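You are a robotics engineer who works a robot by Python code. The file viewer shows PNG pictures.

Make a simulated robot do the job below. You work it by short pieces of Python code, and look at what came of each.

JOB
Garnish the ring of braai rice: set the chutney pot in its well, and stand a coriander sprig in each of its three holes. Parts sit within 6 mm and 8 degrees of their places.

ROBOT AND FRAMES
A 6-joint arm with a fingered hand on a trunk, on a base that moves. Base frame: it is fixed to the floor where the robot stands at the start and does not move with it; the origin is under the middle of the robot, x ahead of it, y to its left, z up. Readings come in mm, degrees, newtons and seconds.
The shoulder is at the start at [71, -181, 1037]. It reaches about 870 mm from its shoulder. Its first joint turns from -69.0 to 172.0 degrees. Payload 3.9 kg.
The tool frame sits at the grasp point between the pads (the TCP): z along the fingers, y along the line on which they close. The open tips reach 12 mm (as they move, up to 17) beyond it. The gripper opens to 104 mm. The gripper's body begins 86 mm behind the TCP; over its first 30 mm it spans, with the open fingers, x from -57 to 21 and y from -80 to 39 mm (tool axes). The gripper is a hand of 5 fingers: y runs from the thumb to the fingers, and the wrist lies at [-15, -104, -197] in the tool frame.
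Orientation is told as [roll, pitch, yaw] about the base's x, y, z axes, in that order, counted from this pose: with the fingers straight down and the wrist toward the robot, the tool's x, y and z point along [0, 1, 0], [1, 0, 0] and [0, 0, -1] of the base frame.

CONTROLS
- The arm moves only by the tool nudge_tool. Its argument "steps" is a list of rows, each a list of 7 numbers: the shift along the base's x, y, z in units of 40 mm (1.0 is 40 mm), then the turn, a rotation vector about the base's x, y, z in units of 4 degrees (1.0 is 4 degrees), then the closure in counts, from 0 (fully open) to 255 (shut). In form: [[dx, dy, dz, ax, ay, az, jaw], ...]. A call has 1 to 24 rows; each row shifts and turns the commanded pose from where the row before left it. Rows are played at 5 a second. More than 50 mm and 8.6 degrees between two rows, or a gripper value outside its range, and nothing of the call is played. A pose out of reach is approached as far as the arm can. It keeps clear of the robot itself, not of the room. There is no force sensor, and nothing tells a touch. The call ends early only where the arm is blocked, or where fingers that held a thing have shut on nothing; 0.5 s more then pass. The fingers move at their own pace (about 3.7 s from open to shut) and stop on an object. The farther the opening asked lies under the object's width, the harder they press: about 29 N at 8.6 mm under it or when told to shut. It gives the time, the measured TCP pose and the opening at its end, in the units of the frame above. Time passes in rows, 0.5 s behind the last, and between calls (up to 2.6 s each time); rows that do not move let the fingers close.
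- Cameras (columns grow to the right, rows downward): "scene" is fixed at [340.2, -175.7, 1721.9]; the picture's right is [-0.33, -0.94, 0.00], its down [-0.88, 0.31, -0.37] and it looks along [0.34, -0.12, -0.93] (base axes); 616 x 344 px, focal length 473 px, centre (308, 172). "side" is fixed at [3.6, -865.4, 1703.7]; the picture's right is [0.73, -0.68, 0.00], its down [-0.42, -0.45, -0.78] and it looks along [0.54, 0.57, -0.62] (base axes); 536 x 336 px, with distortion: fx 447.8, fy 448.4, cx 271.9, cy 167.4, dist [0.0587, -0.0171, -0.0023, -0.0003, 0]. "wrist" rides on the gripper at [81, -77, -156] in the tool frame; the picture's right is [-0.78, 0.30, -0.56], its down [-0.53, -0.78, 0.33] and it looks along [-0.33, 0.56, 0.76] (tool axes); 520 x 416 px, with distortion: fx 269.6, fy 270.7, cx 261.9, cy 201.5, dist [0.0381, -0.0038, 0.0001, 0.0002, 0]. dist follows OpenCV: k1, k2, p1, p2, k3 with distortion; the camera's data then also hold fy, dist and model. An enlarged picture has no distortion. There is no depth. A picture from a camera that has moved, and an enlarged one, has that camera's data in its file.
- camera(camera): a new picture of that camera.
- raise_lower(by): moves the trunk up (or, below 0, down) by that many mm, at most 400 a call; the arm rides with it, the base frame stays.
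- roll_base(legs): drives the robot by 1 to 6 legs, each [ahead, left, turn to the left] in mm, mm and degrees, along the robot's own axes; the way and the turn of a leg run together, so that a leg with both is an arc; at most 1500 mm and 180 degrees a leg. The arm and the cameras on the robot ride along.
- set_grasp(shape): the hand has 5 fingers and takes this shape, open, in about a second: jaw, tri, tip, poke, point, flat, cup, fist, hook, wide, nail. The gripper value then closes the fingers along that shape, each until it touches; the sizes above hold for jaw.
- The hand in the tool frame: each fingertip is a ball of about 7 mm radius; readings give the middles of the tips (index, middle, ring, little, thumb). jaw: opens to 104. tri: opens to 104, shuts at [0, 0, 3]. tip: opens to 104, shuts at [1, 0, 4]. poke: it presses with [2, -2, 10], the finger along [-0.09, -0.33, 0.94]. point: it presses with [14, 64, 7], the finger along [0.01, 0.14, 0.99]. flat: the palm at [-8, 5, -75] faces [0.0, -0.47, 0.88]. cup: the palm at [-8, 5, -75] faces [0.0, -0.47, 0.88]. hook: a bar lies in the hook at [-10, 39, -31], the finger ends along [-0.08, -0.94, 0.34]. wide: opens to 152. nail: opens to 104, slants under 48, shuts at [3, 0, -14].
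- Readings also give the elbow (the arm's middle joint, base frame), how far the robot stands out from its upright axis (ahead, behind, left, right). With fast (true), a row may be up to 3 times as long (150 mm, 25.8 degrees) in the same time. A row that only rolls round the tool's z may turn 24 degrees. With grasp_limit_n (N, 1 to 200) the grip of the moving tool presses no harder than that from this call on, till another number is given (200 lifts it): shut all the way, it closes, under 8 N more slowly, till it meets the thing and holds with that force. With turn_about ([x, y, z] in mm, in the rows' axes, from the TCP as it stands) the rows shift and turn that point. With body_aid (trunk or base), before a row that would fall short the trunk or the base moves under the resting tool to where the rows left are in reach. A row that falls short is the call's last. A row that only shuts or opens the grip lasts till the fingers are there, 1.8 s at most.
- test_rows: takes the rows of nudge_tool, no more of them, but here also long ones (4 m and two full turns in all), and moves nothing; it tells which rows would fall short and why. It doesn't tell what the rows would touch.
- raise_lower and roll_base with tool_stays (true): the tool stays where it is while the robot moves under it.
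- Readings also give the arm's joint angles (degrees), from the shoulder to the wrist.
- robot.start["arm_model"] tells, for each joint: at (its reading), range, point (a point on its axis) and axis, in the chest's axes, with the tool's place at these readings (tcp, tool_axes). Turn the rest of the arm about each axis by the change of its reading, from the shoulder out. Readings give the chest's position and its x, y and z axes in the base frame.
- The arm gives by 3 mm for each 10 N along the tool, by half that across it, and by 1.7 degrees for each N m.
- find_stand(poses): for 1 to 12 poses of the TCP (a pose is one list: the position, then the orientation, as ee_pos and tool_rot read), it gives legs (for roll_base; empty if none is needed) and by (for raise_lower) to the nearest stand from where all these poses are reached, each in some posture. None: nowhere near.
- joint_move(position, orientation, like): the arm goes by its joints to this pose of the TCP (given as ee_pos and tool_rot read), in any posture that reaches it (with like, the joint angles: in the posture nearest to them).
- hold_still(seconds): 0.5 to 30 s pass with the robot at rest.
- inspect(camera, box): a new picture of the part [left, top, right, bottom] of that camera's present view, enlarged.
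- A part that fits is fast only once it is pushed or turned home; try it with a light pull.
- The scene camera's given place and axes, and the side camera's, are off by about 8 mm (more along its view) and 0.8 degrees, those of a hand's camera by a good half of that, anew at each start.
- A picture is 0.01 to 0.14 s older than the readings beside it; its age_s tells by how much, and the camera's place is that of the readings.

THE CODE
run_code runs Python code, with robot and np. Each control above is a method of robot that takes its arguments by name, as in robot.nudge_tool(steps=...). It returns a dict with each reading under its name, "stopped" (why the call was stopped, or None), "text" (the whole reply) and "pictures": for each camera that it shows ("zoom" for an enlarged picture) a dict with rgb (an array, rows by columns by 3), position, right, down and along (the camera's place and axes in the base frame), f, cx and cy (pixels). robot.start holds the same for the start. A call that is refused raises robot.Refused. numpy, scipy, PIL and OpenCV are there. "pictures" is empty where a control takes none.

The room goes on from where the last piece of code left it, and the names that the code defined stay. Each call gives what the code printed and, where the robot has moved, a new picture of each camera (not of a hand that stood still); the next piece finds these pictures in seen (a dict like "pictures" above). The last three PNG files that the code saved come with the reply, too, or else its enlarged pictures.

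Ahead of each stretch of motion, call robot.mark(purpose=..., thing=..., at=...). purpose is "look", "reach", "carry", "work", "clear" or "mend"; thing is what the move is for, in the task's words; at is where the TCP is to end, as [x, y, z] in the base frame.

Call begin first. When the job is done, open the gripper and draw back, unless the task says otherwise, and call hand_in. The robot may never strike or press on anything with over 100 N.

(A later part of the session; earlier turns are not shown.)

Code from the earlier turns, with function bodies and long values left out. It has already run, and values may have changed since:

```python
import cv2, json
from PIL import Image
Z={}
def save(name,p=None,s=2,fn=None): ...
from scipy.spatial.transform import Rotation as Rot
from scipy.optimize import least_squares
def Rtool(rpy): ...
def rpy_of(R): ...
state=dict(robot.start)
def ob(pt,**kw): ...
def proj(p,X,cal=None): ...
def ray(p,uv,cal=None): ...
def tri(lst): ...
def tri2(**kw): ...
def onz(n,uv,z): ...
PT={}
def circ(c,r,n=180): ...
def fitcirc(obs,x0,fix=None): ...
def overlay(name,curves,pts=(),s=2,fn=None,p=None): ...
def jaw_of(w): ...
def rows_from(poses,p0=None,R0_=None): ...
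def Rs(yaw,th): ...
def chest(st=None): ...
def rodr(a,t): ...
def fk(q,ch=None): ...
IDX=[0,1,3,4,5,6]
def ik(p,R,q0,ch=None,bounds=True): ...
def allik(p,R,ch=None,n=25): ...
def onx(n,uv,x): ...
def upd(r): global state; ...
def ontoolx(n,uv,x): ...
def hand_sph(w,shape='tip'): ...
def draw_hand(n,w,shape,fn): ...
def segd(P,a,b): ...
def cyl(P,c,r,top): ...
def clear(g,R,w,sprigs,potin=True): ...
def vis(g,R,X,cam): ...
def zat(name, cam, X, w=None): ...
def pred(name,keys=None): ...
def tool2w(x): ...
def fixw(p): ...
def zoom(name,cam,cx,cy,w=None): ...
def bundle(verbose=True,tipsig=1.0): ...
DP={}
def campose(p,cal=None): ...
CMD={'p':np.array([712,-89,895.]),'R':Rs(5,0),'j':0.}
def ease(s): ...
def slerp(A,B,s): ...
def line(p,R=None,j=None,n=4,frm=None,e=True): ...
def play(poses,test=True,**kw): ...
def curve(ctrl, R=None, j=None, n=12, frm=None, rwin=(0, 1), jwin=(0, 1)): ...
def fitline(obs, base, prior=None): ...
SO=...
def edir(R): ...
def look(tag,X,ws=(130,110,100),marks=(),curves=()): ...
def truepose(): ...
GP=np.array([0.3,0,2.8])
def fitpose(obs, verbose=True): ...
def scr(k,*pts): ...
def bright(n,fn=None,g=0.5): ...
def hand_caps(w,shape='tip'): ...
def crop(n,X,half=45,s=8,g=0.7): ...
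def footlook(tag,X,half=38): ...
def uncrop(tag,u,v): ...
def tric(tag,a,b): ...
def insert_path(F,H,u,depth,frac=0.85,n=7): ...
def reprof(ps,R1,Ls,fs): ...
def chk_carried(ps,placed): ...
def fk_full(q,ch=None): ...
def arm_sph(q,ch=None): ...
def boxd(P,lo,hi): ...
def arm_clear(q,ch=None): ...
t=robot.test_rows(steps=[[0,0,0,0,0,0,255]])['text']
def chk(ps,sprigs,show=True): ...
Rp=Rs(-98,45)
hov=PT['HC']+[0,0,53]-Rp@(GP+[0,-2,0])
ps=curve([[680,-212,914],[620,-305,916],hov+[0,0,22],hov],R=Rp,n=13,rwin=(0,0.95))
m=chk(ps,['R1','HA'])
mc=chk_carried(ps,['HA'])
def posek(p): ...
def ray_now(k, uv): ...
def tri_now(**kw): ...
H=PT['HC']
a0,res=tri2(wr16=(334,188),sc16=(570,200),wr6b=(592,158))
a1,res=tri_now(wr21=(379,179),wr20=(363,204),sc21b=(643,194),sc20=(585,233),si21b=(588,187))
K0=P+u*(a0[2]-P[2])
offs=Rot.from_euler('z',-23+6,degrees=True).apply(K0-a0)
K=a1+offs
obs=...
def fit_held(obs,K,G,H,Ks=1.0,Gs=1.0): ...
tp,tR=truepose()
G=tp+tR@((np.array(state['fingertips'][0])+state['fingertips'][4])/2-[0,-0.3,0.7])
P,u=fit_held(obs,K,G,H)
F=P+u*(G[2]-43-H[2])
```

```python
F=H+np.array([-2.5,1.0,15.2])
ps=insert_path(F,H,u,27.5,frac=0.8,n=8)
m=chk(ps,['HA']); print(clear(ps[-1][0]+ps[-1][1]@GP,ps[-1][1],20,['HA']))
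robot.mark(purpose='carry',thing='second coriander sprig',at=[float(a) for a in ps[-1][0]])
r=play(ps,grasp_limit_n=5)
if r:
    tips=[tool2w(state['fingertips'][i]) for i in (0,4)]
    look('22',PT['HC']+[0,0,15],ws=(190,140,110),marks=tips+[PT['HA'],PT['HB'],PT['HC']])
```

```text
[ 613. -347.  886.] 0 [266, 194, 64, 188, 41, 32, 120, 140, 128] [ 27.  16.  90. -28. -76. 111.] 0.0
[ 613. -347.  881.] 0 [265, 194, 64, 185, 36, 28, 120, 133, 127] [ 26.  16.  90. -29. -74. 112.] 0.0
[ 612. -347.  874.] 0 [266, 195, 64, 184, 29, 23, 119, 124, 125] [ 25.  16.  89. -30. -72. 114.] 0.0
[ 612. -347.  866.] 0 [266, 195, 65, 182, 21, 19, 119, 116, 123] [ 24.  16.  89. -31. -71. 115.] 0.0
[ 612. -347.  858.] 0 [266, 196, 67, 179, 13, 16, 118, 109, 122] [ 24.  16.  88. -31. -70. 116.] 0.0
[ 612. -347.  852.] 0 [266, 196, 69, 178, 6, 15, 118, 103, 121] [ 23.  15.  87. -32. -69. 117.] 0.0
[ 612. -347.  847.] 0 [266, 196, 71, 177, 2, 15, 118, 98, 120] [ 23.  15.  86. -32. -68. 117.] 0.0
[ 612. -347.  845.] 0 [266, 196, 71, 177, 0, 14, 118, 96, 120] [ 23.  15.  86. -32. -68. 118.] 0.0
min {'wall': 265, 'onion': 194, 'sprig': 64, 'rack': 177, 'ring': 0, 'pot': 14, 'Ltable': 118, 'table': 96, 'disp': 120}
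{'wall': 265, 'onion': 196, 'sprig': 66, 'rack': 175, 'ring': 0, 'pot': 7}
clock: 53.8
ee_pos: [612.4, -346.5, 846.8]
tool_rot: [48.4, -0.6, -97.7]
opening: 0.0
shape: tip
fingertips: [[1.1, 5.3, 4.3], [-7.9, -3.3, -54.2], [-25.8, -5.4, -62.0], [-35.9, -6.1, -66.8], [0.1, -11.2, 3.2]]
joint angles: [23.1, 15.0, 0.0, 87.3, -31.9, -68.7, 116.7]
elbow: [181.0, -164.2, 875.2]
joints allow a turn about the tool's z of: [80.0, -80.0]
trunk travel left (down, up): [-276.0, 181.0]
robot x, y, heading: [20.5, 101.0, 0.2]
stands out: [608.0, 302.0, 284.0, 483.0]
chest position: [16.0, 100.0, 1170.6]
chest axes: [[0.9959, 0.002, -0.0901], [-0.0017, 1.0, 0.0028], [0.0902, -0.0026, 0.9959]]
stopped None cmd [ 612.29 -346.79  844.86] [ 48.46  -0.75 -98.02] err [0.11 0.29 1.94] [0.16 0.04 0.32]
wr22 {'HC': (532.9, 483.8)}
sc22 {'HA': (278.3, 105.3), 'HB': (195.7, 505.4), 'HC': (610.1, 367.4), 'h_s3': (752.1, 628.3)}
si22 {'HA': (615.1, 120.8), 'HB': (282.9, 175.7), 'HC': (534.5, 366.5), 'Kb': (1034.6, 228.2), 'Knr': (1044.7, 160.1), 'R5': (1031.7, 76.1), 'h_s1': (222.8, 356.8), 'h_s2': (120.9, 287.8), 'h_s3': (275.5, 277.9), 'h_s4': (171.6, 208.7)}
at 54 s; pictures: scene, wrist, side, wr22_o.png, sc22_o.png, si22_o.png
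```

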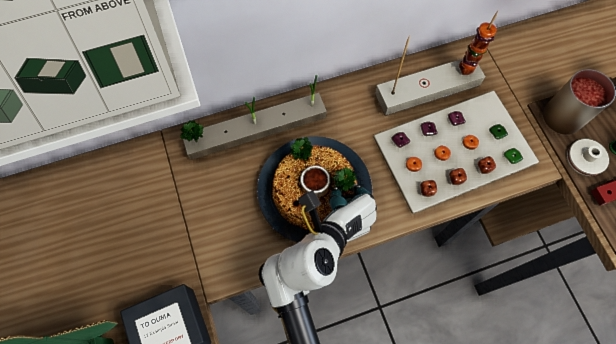

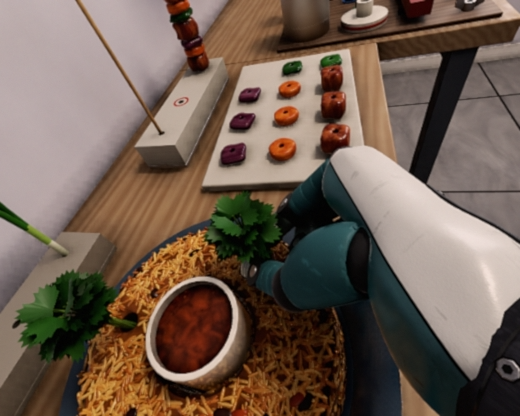

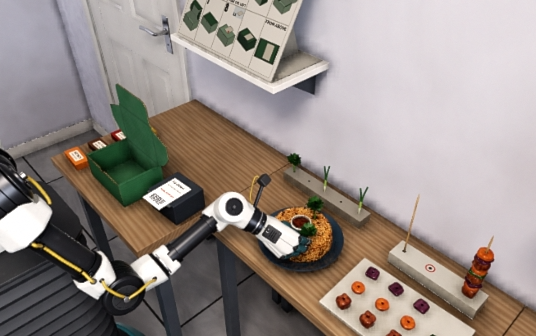

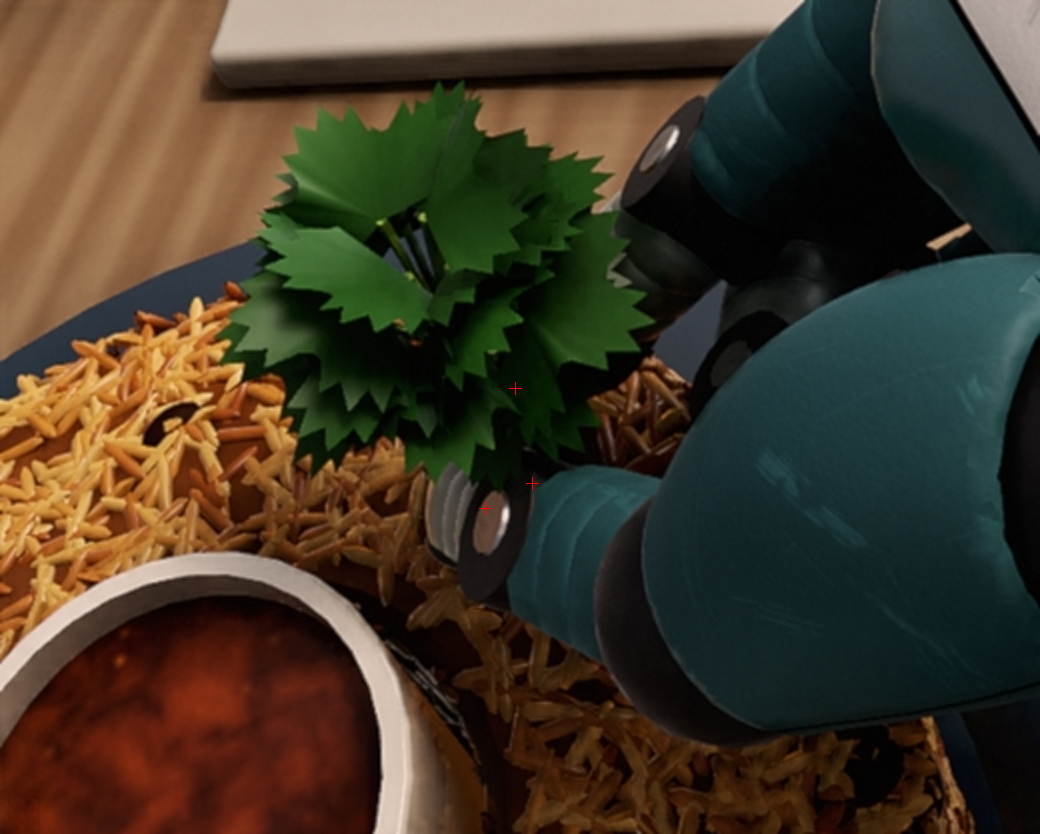

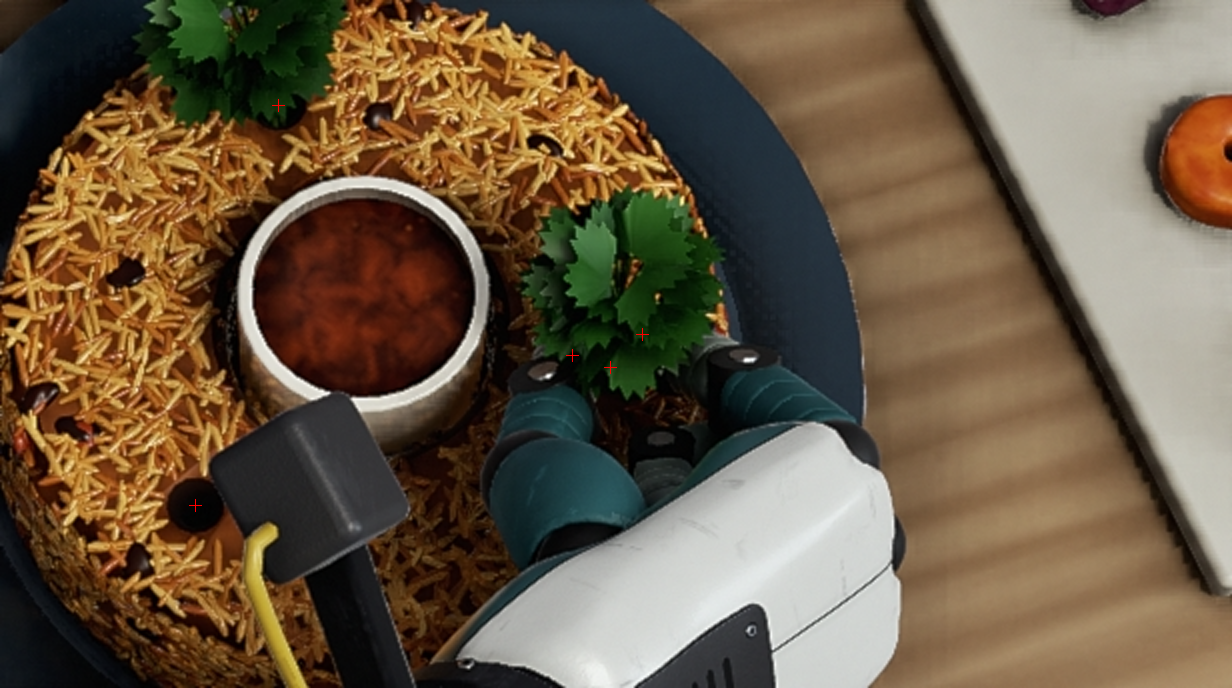

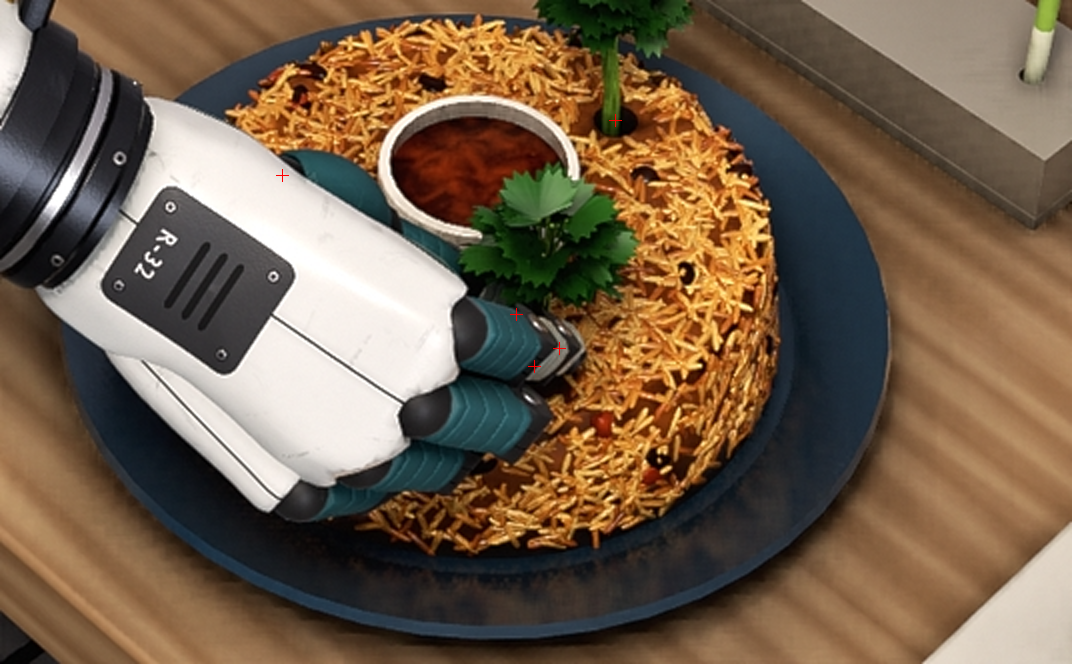

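```python
P1,u1,_=fitline(SO['R1'],PT['R1']); print(P1-PT['R1'],np.degrees(u1[:2]))
un=u1/np.linalg.norm(u1); lean=Rot.from_rotvec(np.cross([0,0,1.],un)*0.8).as_matrix()
Rg=lean@Rs(-62,44); g1=P1+u1*19; e=edir(Rg); off=np.array([0,0,1.2]); GP2=GP+[0,-1.2,0]
pre=g1-Rg@GP2-27*e+[0,0,6]-off
e0=edir(CMD['R']); p0=CMD['p'].copy()
first=[(p0,CMD['R'],jaw_of(19))]
ps=curve([p0-34*e0+[0,0,6],p0-48*e0+[0,25,38],[625,-205,892],pre-40*e+[0,0,28],pre],R=Rg,j=jaw_of(26),n=20,frm=first[0],rwin=(0.12,0.75),jwin=(0.1,0.4))
ps=first+ps
m=chk(ps,['R1','HA','HC'])
full=ps+[(g1-Rg@GP2,Rg,jaw_of(26)),(g1-Rg@GP2+[0,0,30],Rg,jaw_of(26))]
print(robot.test_rows(steps=rows_from(full))['text']); chk(full[-2:],['HA'])
```

```text
[-0.07 -0.34  0.  ] [-6.72 -1.96]
[ 612. -347.  845.] 19 [265, 196, 5, 175, 0, 7, 118, 96, 120] [ 23.  15.  86. -32. -68. 118.] 0.0
[ 610. -346.  845.] 19 [268, 198, 6, 178, 0, 9, 119, 97, 121] [ 23.  15.  87. -32. -68. 117.] 0.0
[ 602. -345.  847.] 19 [275, 206, 8, 186, 2, 13, 123, 99, 123] [ 21.  16.  89. -31. -69. 117.] 0.0
[ 590. -341.  851.] 19 [287, 218, 11, 198, 6, 21, 128, 106, 126] [ 19.  16.  92. -31. -71. 117.] 0.0
[ 577. -334.  859.] 19 [300, 232, 13, 213, 14, 30, 127, 117, 124] [ 18.  16.  97. -31. -73. 116.] 0.0
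[ 570. -321.  873.] 20 [307, 239, 14, 223, 28, 37, 126, 135, 122] [ 17.  15. 101. -30. -75. 113.] 0.0
[ 576. -300.  881.] 22 [303, 234, 15, 221, 36, 39, 118, 145, 113] [ 17.  13. 103. -30. -75. 109.] 0.0
[ 586. -277.  886.] 23 [293, 225, 22, 213, 40, 34, 106, 150, 101] [ 18.  10. 104. -30. -73. 105.] 0.0
[ 599. -253.  888.] 25 [278, 212, 36, 200, 43, 32, 92, 152, 88] [ 19.   7. 103. -30. -71. 100.] 0.0
[ 616. -229.  889.] 26 [260, 191, 52, 184, 41, 35, 81, 151, 74] [ 21.   4. 102. -29. -69.  96.] 0.0
[ 636. -208.  887.] 26 [239, 168, 55, 164, 39, 44, 73, 148, 61] [ 23.   2.  99. -28. -66.  93.] 0.0
[ 658. -189.  884.] 26 [215, 145, 55, 141, 36, 51, 67, 142, 51] [ 26.   1.  95. -26. -63.  90.] 0.0
[ 682. -173.  880.] 26 [190, 123, 56, 118, 32, 53, 65, 137, 46] [ 29.   0.  90. -23. -59.  87.] 0.0
[ 705. -159.  875.] 26 [166, 103, 63, 95, 29, 55, 64, 131, 45] [ 32.  -0.  85. -20. -55.  84.] 0.0
[ 727. -146.  869.] 26 [143, 86, 61, 74, 32, 60, 68, 125, 40] [ 35.  -1.  79. -20. -52.  83.] 0.0
[ 746. -135.  863.] 26 [124, 76, 56, 56, 37, 70, 76, 120, 36] [ 38.  -2.  72. -23. -49.  85.] 0.0
[ 763. -126.  856.] 26 [107, 67, 37, 41, 41, 82, 85, 115, 35] [ 41.  -3.  65. -26. -45.  88.] 0.0
[ 777. -119.  848.] 26 [93, 63, 24, 30, 45, 93, 95, 111, 36] [ 43.  -4.  59. -28. -42.  91.] 0.0
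[ 787. -114.  842.] 26 [83, 63, 16, 23, 51, 101, 100, 105, 36] [ 45.  -4.  54. -30. -40.  94.] 0.0
[ 793. -110.  838.] 26 [77, 63, 13, 18, 54, 107, 99, 99, 36] [ 47.  -4.  50. -32. -38.  96.] 0.0
[ 795. -109.  836.] 26 [75, 64, 12, 17, 56, 109, 97, 97, 36] [ 47.  -4.  49. -33. -37.  97.] 0.0
min {'wall': 75, 'onion': 63, 'sprig': 5, 'rack': 17, 'ring': 0, 'pot': 7, 'Ltable': 64, 'table': 96, 'disp': 35}
every row is in reach
fingertips at the last pose, as now bent (base frame): [[825.0, -99.0, 861.0], [777.0, -115.0, 891.0], [761.0, -121.0, 884.0], [750.0, -125.0, 879.0], [816.0, -86.0, 860.0]]
[819. -97. 831.] 26 [51, 67, 114, 10, 78, 132, 85, 85, 35] [ 54.  -5.  34. -40. -31. 106.] 0.0
[819. -97. 861.] 26 [51, 63, 111, 40, 87, 135, 120, 120, 59] [ 54.  -5.  41. -35. -37.  99.] 0.0
min {'wall': 51, 'onion': 63, 'sprig': 111, 'rack': 10, 'ring': 78, 'pot': 132, 'Ltable': 85, 'table': 85, 'disp': 35}
at 54 s; pictures: scene, wrist, side
```

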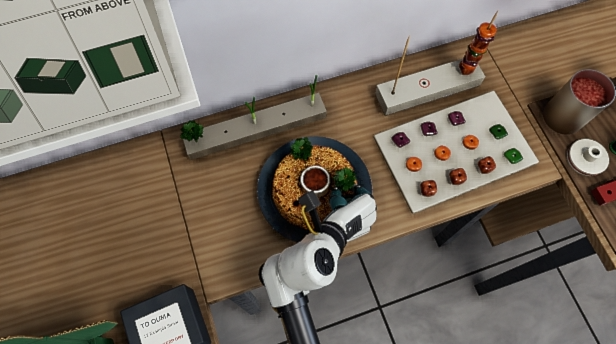

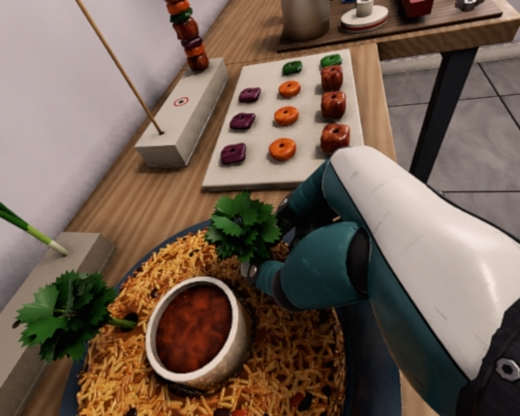

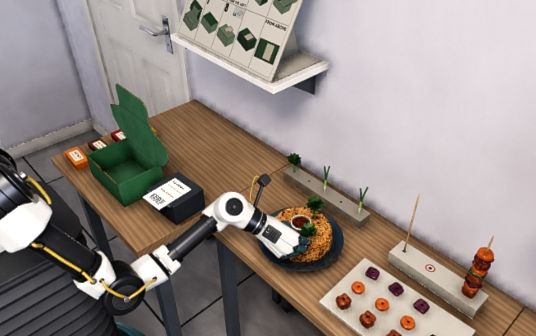

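```python
robot.mark(purpose='clear',thing='second coriander sprig',at=[575,-330,865])
r=play(first)
tips=[tool2w(state['fingertips'][i]) for i in (0,4)]
look('23',PT['HC']+[0,0,15],ws=(190,140,110),marks=[PT['HA'],PT['HB'],PT['HC']])
```

```text
clock: 55.1
ee_pos: [612.6, -346.4, 846.8]
tool_rot: [48.4, -0.5, -97.7]
opening: 19.3
shape: tip
fingertips: [[-0.3, 17.3, 3.9], [-9.2, -4.0, -48.2], [-25.2, -7.2, -55.5], [-36.0, -8.0, -61.4], [0.2, -17.6, 3.0]]
joint angles: [23.1, 15.0, 0.0, 87.3, -31.8, -68.7, 116.7]
elbow: [181.0, -164.2, 875.2]
joints allow a turn about the tool's z of: [80.0, -80.0]
trunk travel left (down, up): [-276.0, 181.0]
robot x, y, heading: [20.5, 101.0, 0.2]
stands out: [609.0, 302.0, 284.0, 490.0]
chest position: [16.0, 100.0, 1170.6]
chest axes: [[0.9959, 0.002, -0.0901], [-0.0018, 1.0, 0.0028], [0.0901, -0.0026, 0.9959]]
stopped None cmd [ 612.29 -346.79  844.86] [ 48.46  -0.75 -98.02] err [0.31 0.39 1.94] [0.26 0.02 0.32]
wr23 {'HC': (534.5, 483.0)}
sc23 {'HA': (278.3, 105.3), 'HB': (195.7, 505.4), 'HC': (610.1, 367.4), 'h_s3': (751.9, 627.4)}
si23 {'HA': (615.1, 120.8), 'HB': (282.9, 175.7), 'HC': (534.5, 366.5), 'Kb': (1034.6, 228.2), 'Knr': (1044.7, 160.1), 'R5': (1031.7, 76.1), 'h_s1': (223.4, 356.4), 'h_s2': (121.5, 287.3), 'h_s3': (276.1, 277.5), 'h_s4': (172.3, 208.3)}
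at 55 s; pictures: scene, wrist, side, wr23_o.png, sc23_o.png, si23_o.png
```

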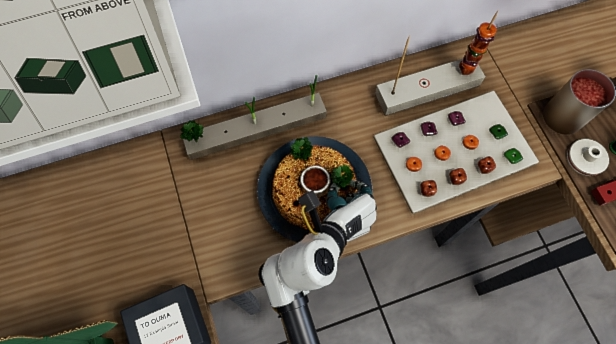

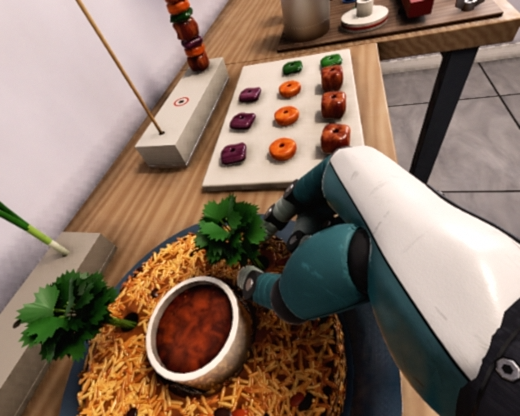

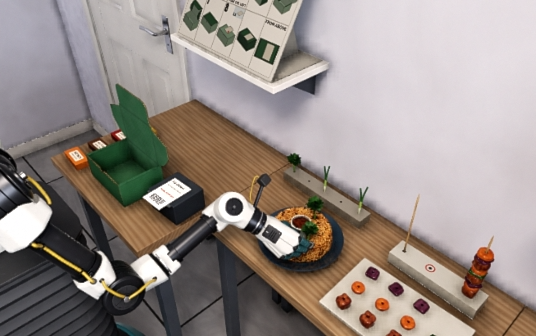

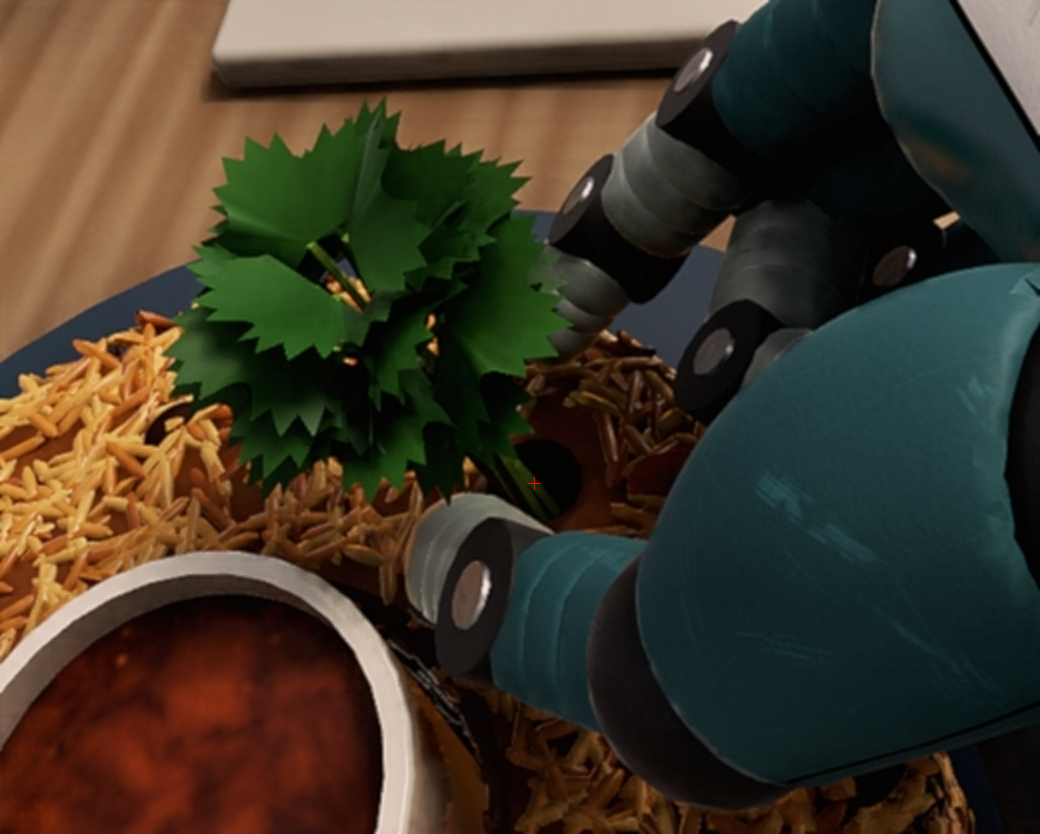

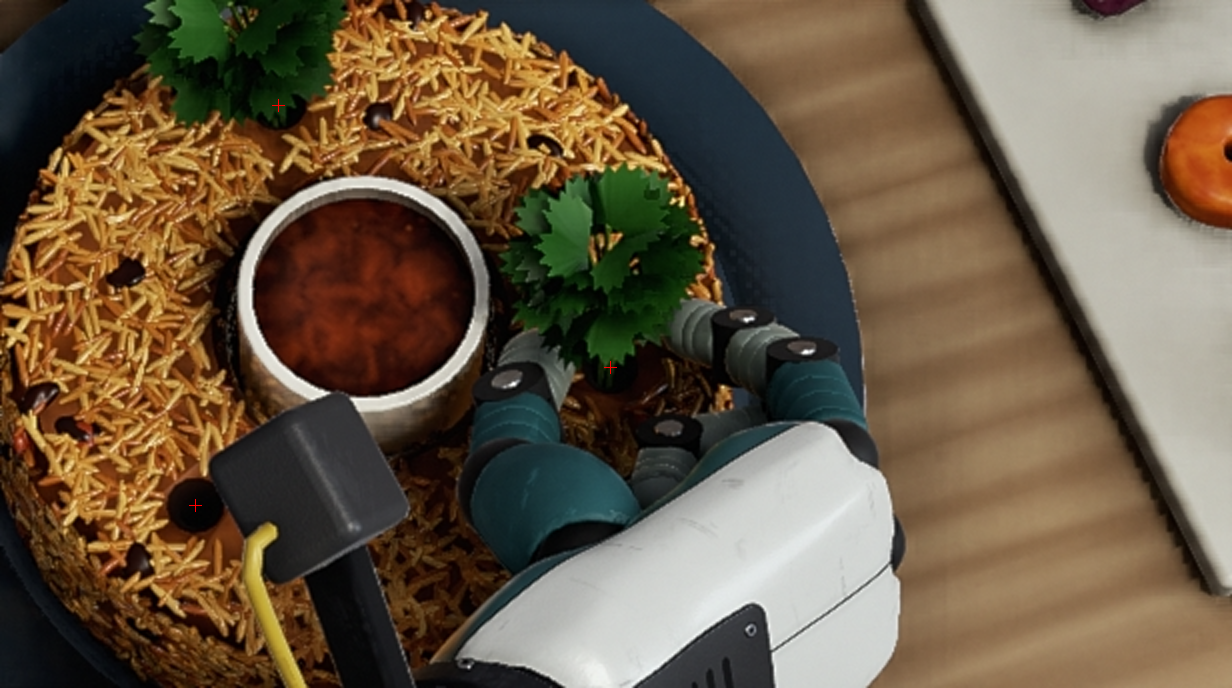

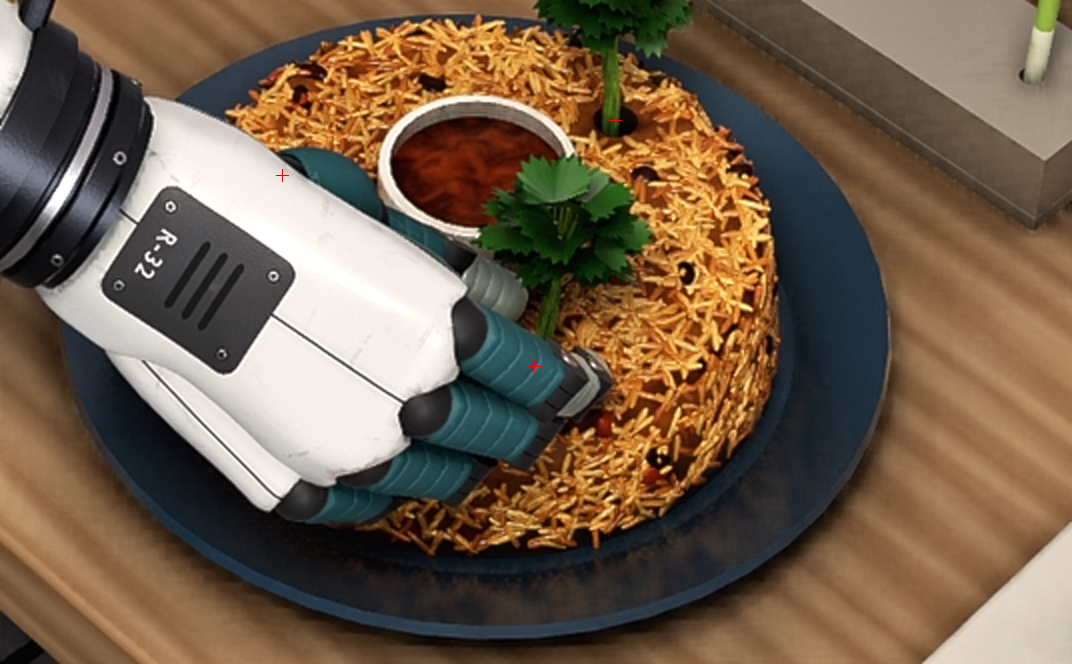

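```python
tp,tR=fitpose(scr('sc23',None,None,(751,629))+scr('si23',(221.5,354.5),(119,286),(273.5,275.5),(170.5,206.5)))
a2,res=tri2(wr23=(312,246),sc23=(611,232),si23=(583,203)); print('a',a2-H,res,'K',a2+offs-H)
P,u,res=fitline({'si23':[(545,333),(553,292)],'wr23':[(543,518),(495,462)]},H); print(P-H,np.degrees(u[:2]))
zat('wr23b','wrist',PT['HA']+[0,0,25],130); bright('wr23b',g=0.6); pred('wr23b')
zat('wr23c','wrist',H+[0,0,18],88); bright('wr23c',g=0.5); pred('wr23c')
```

```text
d [-0.34  0.41  0.54 -0.01  0.   -0.  ] maxres 0.11622131029976261 true [ 612.26 -345.99  847.34] true-cmd [-0.03  0.8   2.48] [0.25 0.02 0.32]
a [13.11 -0.83 53.47] [0.37 0.9  0.85] K [ 8.52  3.16 53.47]
[2.56 0.53 0.  ] [9.58 0.89]
wr23b {'HA': (670.7, 529.2)}
wr23c {'HC': (561.7, 587.5)}
at 55 s; pictures: wr23b_b.png, wr23c_b.png
```

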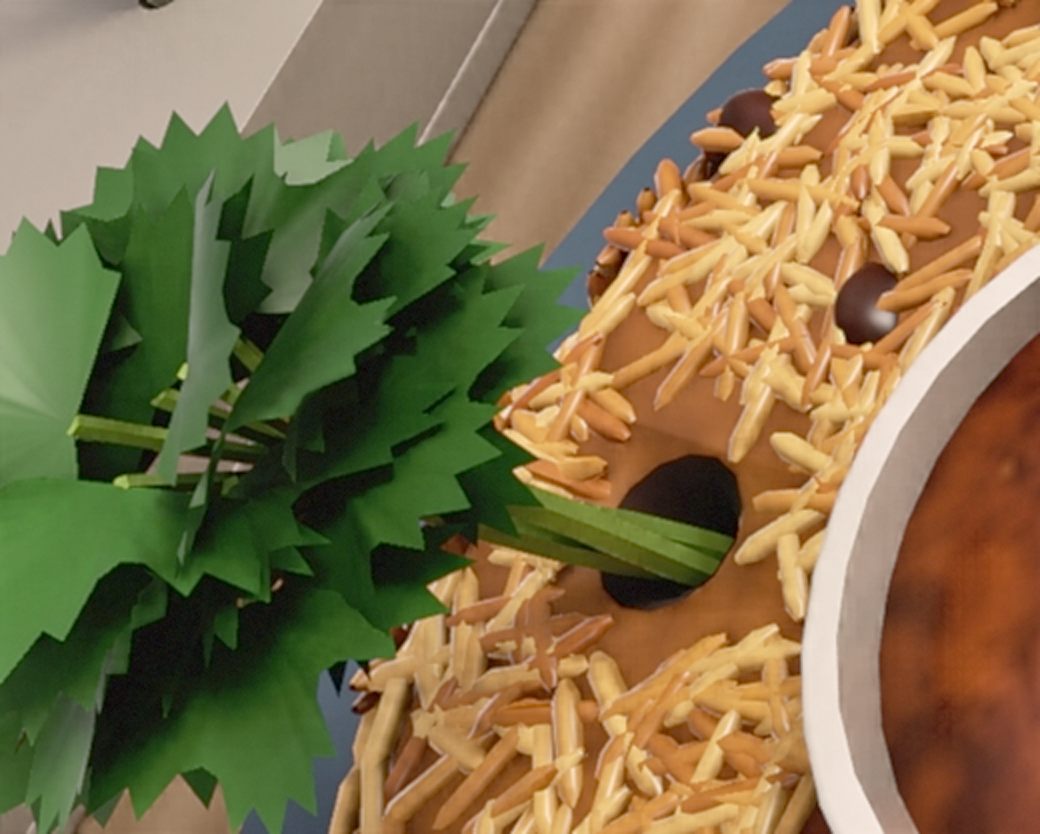

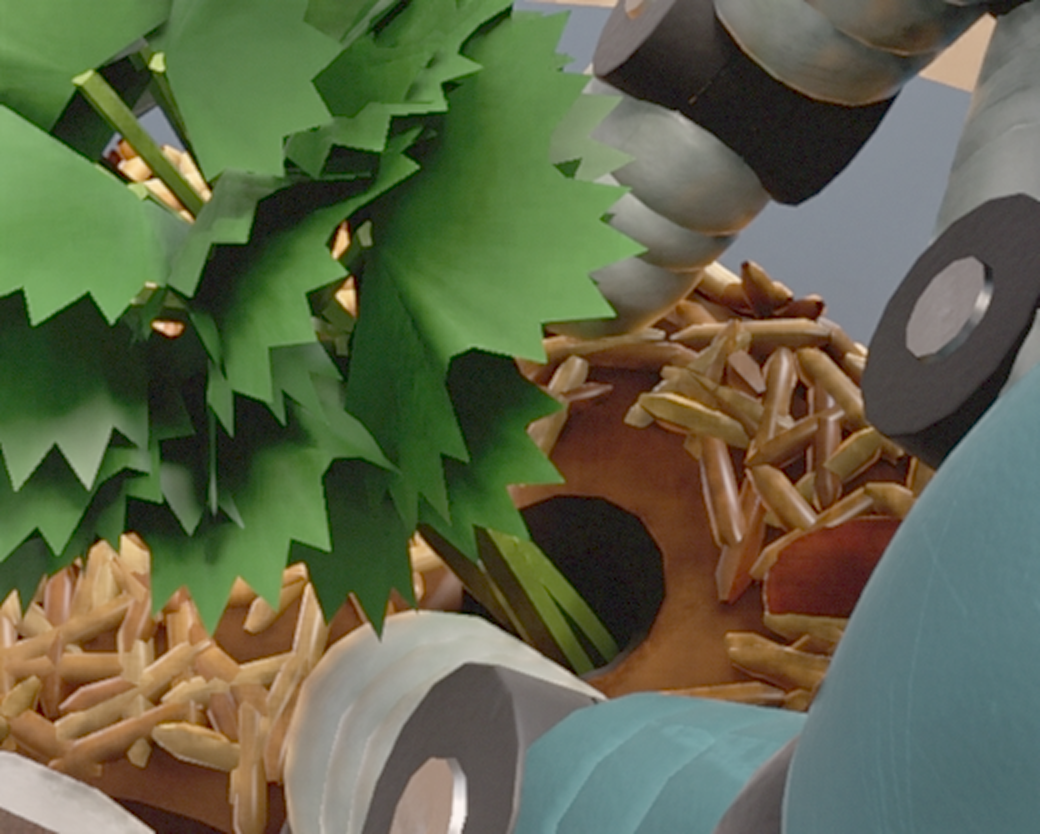

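```python
ob('HA',wr23b=(671,531))
zat('si23c','side',PT['HC']+[0,0,25],89); zat('si23a','side',PT['HA']+[0,0,25],89); zat('sc23c','scene',PT['HC']+[0,0,25],103)
def strip(n,H,z0=-12,z1=68,hw=14,s=10,g=0.55):
    p=Z[n]; c,R=campose(p); v=H-c; v[2]=0; v/=np.linalg.norm(v); t=np.array([v[1],-v[0],0])
    zz,ww=np.meshgrid(np.arange(z1,z0,-1/s),np.arange(-hw,hw,1/s),indexing='ij')
    X=H+ww[...,None]*t+zz[...,None]*[0,0,1.]; uv=(proj(p,X)-0.5).astype(np.float32)
    im=cv2.remap((255*(p['rgb']/255.)**g).astype(np.uint8),uv[...,0],uv[...,1],cv2.INTER_CUBIC)
    raw=im.copy()
    for z in range(-10,z1,10):
        y=int((z1-z)*s); cv2.line(im,(0,y),(12,y),(255,255,255),1); cv2.putText(im,str(z),(14,y+4),0,0.4,(255,255,255),1)
    im[::6,hw*s]=(255,0,255); im[1::6,hw*s]=(255,0,255)
    cv2.putText(im,n,(60,14),0,0.5,(255,255,255),1)
    return im,t,raw
def cent(raw,z,z1=68,hw=14,s=10):
    r=raw[int((z1-z)*s)-3:int((z1-z)*s)+4].astype(float).mean(0); m=(r[:,1]>r[:,0]*0.98)&(r[:,1]>r[:,2]*1.25)&(r[:,1]>45)
    from scipy.ndimage import label,binary_closing
    l,k=label(binary_closing(m,np.ones(9)))
    if k==0: return None
    i=np.argmax([(l==a).sum() for a in range(1,k+1)])+1; ix=np.where(l==i)[0]; return round((ix.min()+ix.max())/2/s-hw,2),round((ix.max()-ix.min())/s,1)
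def strips(fn,lst,zs=(-6,-3,0,3,6,9,12,15,18)):
    ims=[]
    for n,h in lst:
        im,t,raw=strip(n,PT[h]); ims.append(im); print(n,h,'t',t[:2],[(z,)+tuple(map(float,cent(raw,z) or ())) for z in zs])
    Image.fromarray(np.hstack(ims)).save(fn+'.png')
strips('stA',[('wr23b','HA'),('wr16b','HA'),('si23a','HA'),('wr15d','HA')])
strips('stC',[('wr23c','HC'),('si23c','HC'),('sc23c','HC')])
strips('stR',[('wr6b','R2'),('si_pot','R2'),('wr8','R4'),('si8b','R4')],zs=(0,3,6,9,12,15,18,21,24))
```

```text
wr23b HA t [-0.24 -0.97] [(-6, -0.8, 4.4), (-3, -1.15, 4.5), (0, -1.65, 4.7), (3, -1.5, 3.6), (6, -2.0, 3.6), (9, -3.0, 4.0), (12, -3.45, 3.9), (15, -3.7, 4.0), (18, -3.75, 3.7)]
wr16b HA t [-0.99  0.13] [(-6,), (-3, -0.3, 2.0), (0, -1.2, 1.0), (3, 2.45, 1.5), (6, -0.7, 0.8), (9, -0.2, 2.2), (12, -0.4, 3.2), (15, 0.1, 15.2), (18, -6.55, 5.7)]
si23a HA t [ 0.63 -0.77] [(-6,), (-3, -1.15, 5.1), (0, -1.25, 5.5), (3, -1.35, 5.5), (6, -1.35, 4.3), (9, -1.55, 4.1), (12, -1.7, 4.0), (15, -1.9, 4.0), (18, -2.1, 3.8)]
wr15d HA t [ 0.67 -0.74] [(-6,), (-3, -0.8, 3.8), (0, -1.2, 4.6), (3, -1.25, 4.7), (6, -1.3, 4.6), (9, -1.35, 4.5), (12, -1.5, 4.2), (15, -1.55, 3.9), (18, -8.15, 5.7)]
wr23c HC t [-0.84 -0.54] [(-6, -0.25, 2.9), (-3, -0.5, 2.8), (0, -0.75, 2.5), (3, -1.05, 2.3), (6, -1.35, 2.1), (9, -2.45, 4.1), (12, -10.1, 5.8), (15, -5.15, 14.9), (18, -8.45, 10.3)]
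si23c HC t [ 0.65 -0.76] [(-6,), (-3,), (0,), (3,), (6,), (9,), (12, 2.25, 3.1), (15, 2.2, 4.2), (18, 2.4, 3.8)]
sc23c HC t [-0.53 -0.85] [(-6, -0.6, 3.4), (-3, -0.6, 3.8), (0, -8.95, 5.5), (3, -8.1, 7.6), (6, -1.3, 8.4), (9, -1.5, 9.0), (12, -0.6, 11.4), (15, -2.15, 14.3), (18, -1.45, 11.3)]
wr6b R2 t [ 0.24 -0.97] [(0, 0.75, 5.3), (3, 0.9, 5.2), (6, 1.2, 5.2), (9, 1.5, 5.0), (12, 1.6, 4.8), (15, 1.6, 5.0), (18, 1.65, 5.1), (21, 1.65, 5.1), (24, 1.65, 4.9)]
si_pot R2 t [ 0.65 -0.76] [(0, 0.45, 5.7), (3, 0.45, 4.7), (6, 0.7, 5.2), (9, 0.85, 5.3), (12, 0.95, 5.1), (15, 1.2, 5.0), (18, 1.35, 4.7), (21, 1.45, 4.7), (24, 1.5, 4.8)]
wr8 R4 t [-0.27 -0.96] [(0, 0.5, 5.8), (3, 0.0, 4.6), (6, 0.1, 4.6), (9, 0.25, 4.7), (12, 0.35, 4.7), (15, 0.45, 4.5), (18, 0.6, 4.4), (21, 0.65, 4.3), (24, 0.6, 4.2)]
si8b R4 t [ 0.58 -0.82] [(0, 0.95, 5.1), (3, 1.2, 5.0), (6, 1.2, 5.2), (9, 1.2, 5.0), (12, 1.3, 5.0), (15, 1.4, 5.0), (18, 1.55, 5.1), (21, 1.7, 5.2), (24, 1.95, 5.3)]
at 55 s; pictures: stA.png, stC.png, stR.png
```

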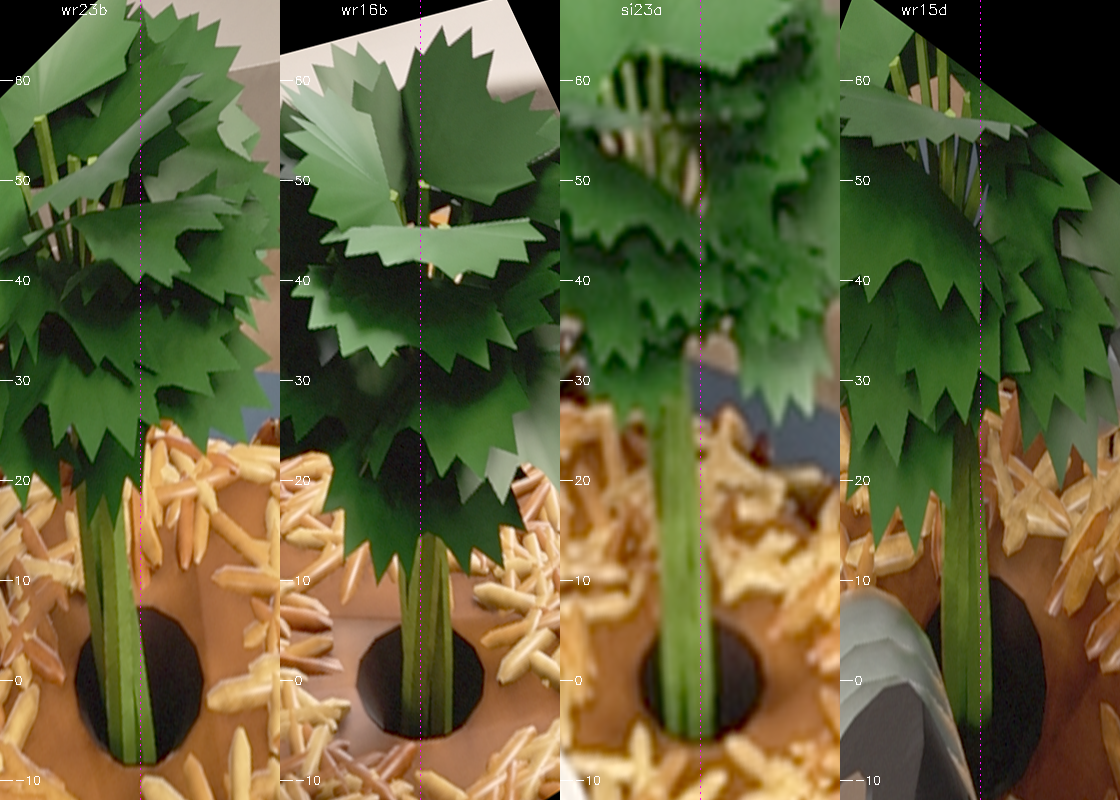

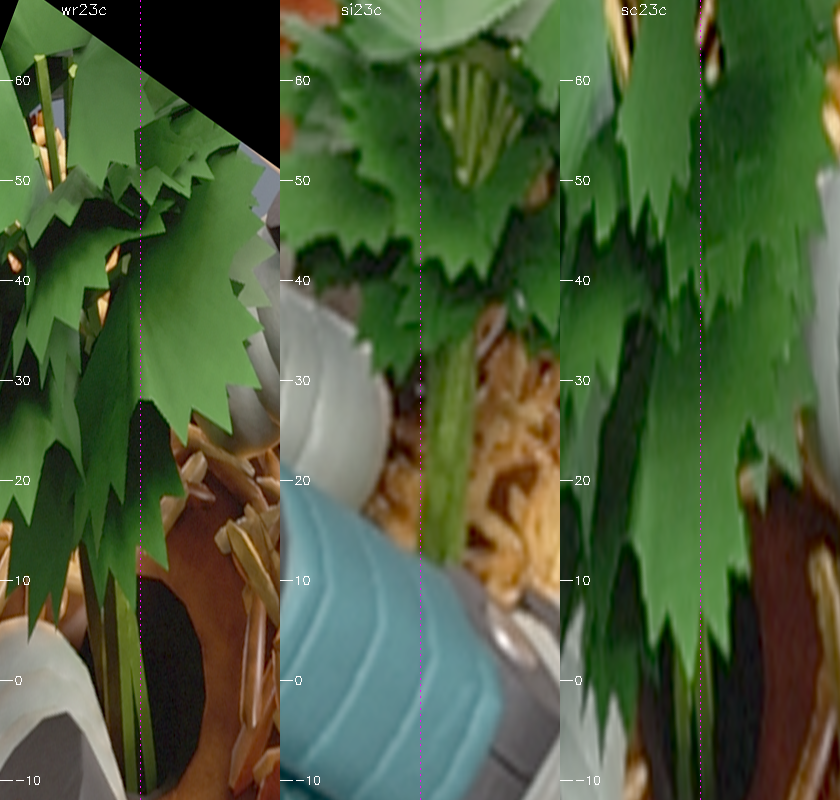

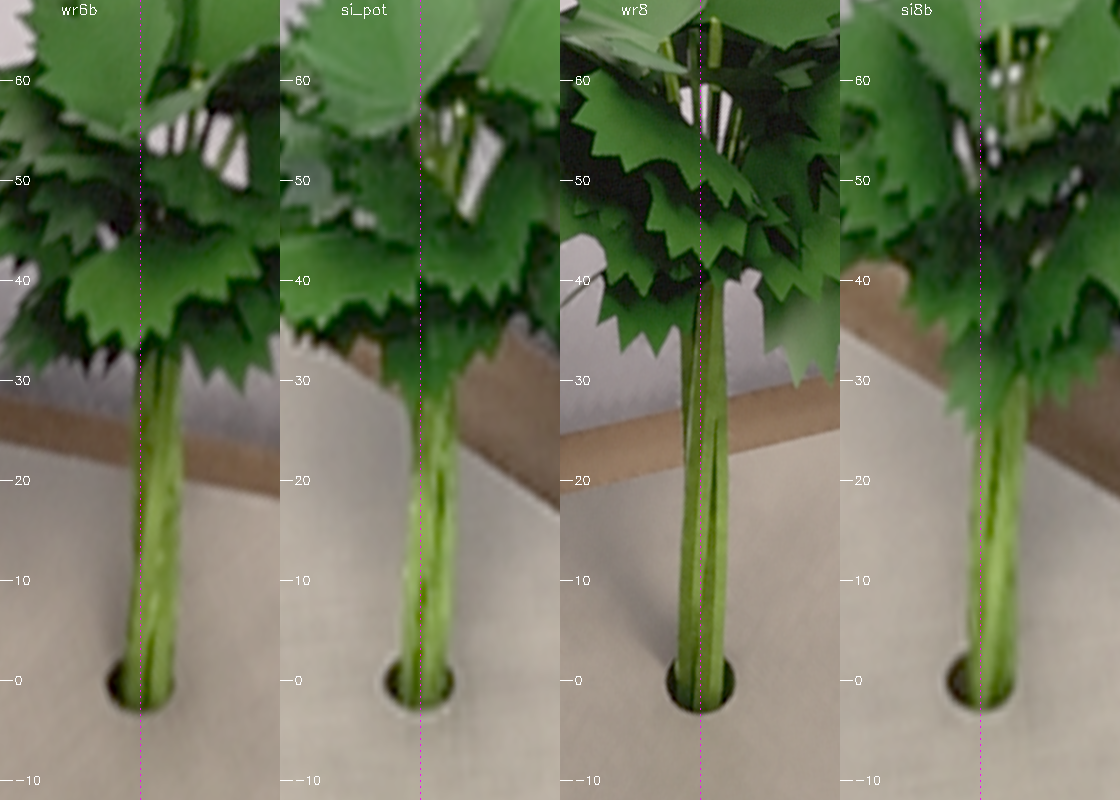

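```python
H=PT['HC']; GP2=np.array([0.5,-1.5,3.0])
tp,tR=truepose()
a_before=tri2(wr23=(312,246),sc23=(611,232),si23=(583,203))[0]
gq=H+[4.2,0.6,14.5]
tgt=CMD['p']+(gq-(tp+tR@GP2)); print(tgt-CMD['p'])
robot.mark(purpose='mend',thing='second coriander sprig',at=[float(a) for a in tgt])
ps=line(tgt,n=2)+[(tgt,CMD['R'],CMD['j']),(tgt,CMD['R'],255.)]
r=play(ps,grasp_limit_n=5)
look('24',PT['HC']+[0,0,15],ws=(190,140,110),marks=[PT['HA'],PT['HB'],PT['HC']])
```

```text
[3.72 0.5  1.6 ]
clock: 57.4
ee_pos: [616.8, -346.4, 847.5]
tool_rot: [48.4, -0.6, -97.7]
opening: 0.0
shape: tip
fingertips: [[1.5, 3.8, 4.3], [-9.1, -3.3, -52.0], [-25.2, -7.2, -59.8], [-35.8, -7.4, -66.0], [0.1, -10.6, 3.3]]
joint angles: [23.9, 14.8, 0.0, 86.4, -32.1, -68.5, 116.6]
elbow: [187.7, -165.5, 872.9]
joints allow a turn about the tool's z of: [80.0, -80.0]
trunk travel left (down, up): [-276.0, 181.0]
robot x, y, heading: [20.5, 101.0, 0.2]
stands out: [612.0, 302.0, 284.0, 484.0]
chest position: [16.0, 100.0, 1170.6]
chest axes: [[0.9959, 0.002, -0.0902], [-0.0017, 1.0, 0.0028], [0.0902, -0.0026, 0.9959]]
stopped None cmd [ 616.02 -346.3   846.46] [ 48.46  -0.75 -98.02] err [ 0.78 -0.1   1.04] [0.16 0.04 0.32]
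wr24 {'HC': (533.7, 487.6)}
sc24 {'HA': (278.3, 105.3), 'HB': (195.7, 505.4), 'HC': (610.1, 367.4), 'h_s3': (743.7, 607.3), 'h_s4': (643.3, 683.5)}
si24 {'HA': (615.1, 120.8), 'HB': (282.9, 175.7), 'HC': (534.5, 366.5), 'Kb': (1034.6, 228.2), 'Knr': (1044.7, 160.1), 'R5': (1031.7, 76.1), 'h_s1': (235.4, 345.7), 'h_s2': (133.6, 276.8), 'h_s3': (288.0, 266.8), 'h_s4': (184.3, 197.8)}
at 57 s; pictures: scene, wrist, side, wr24_o.png, sc24_o.png, si24_o.png
```

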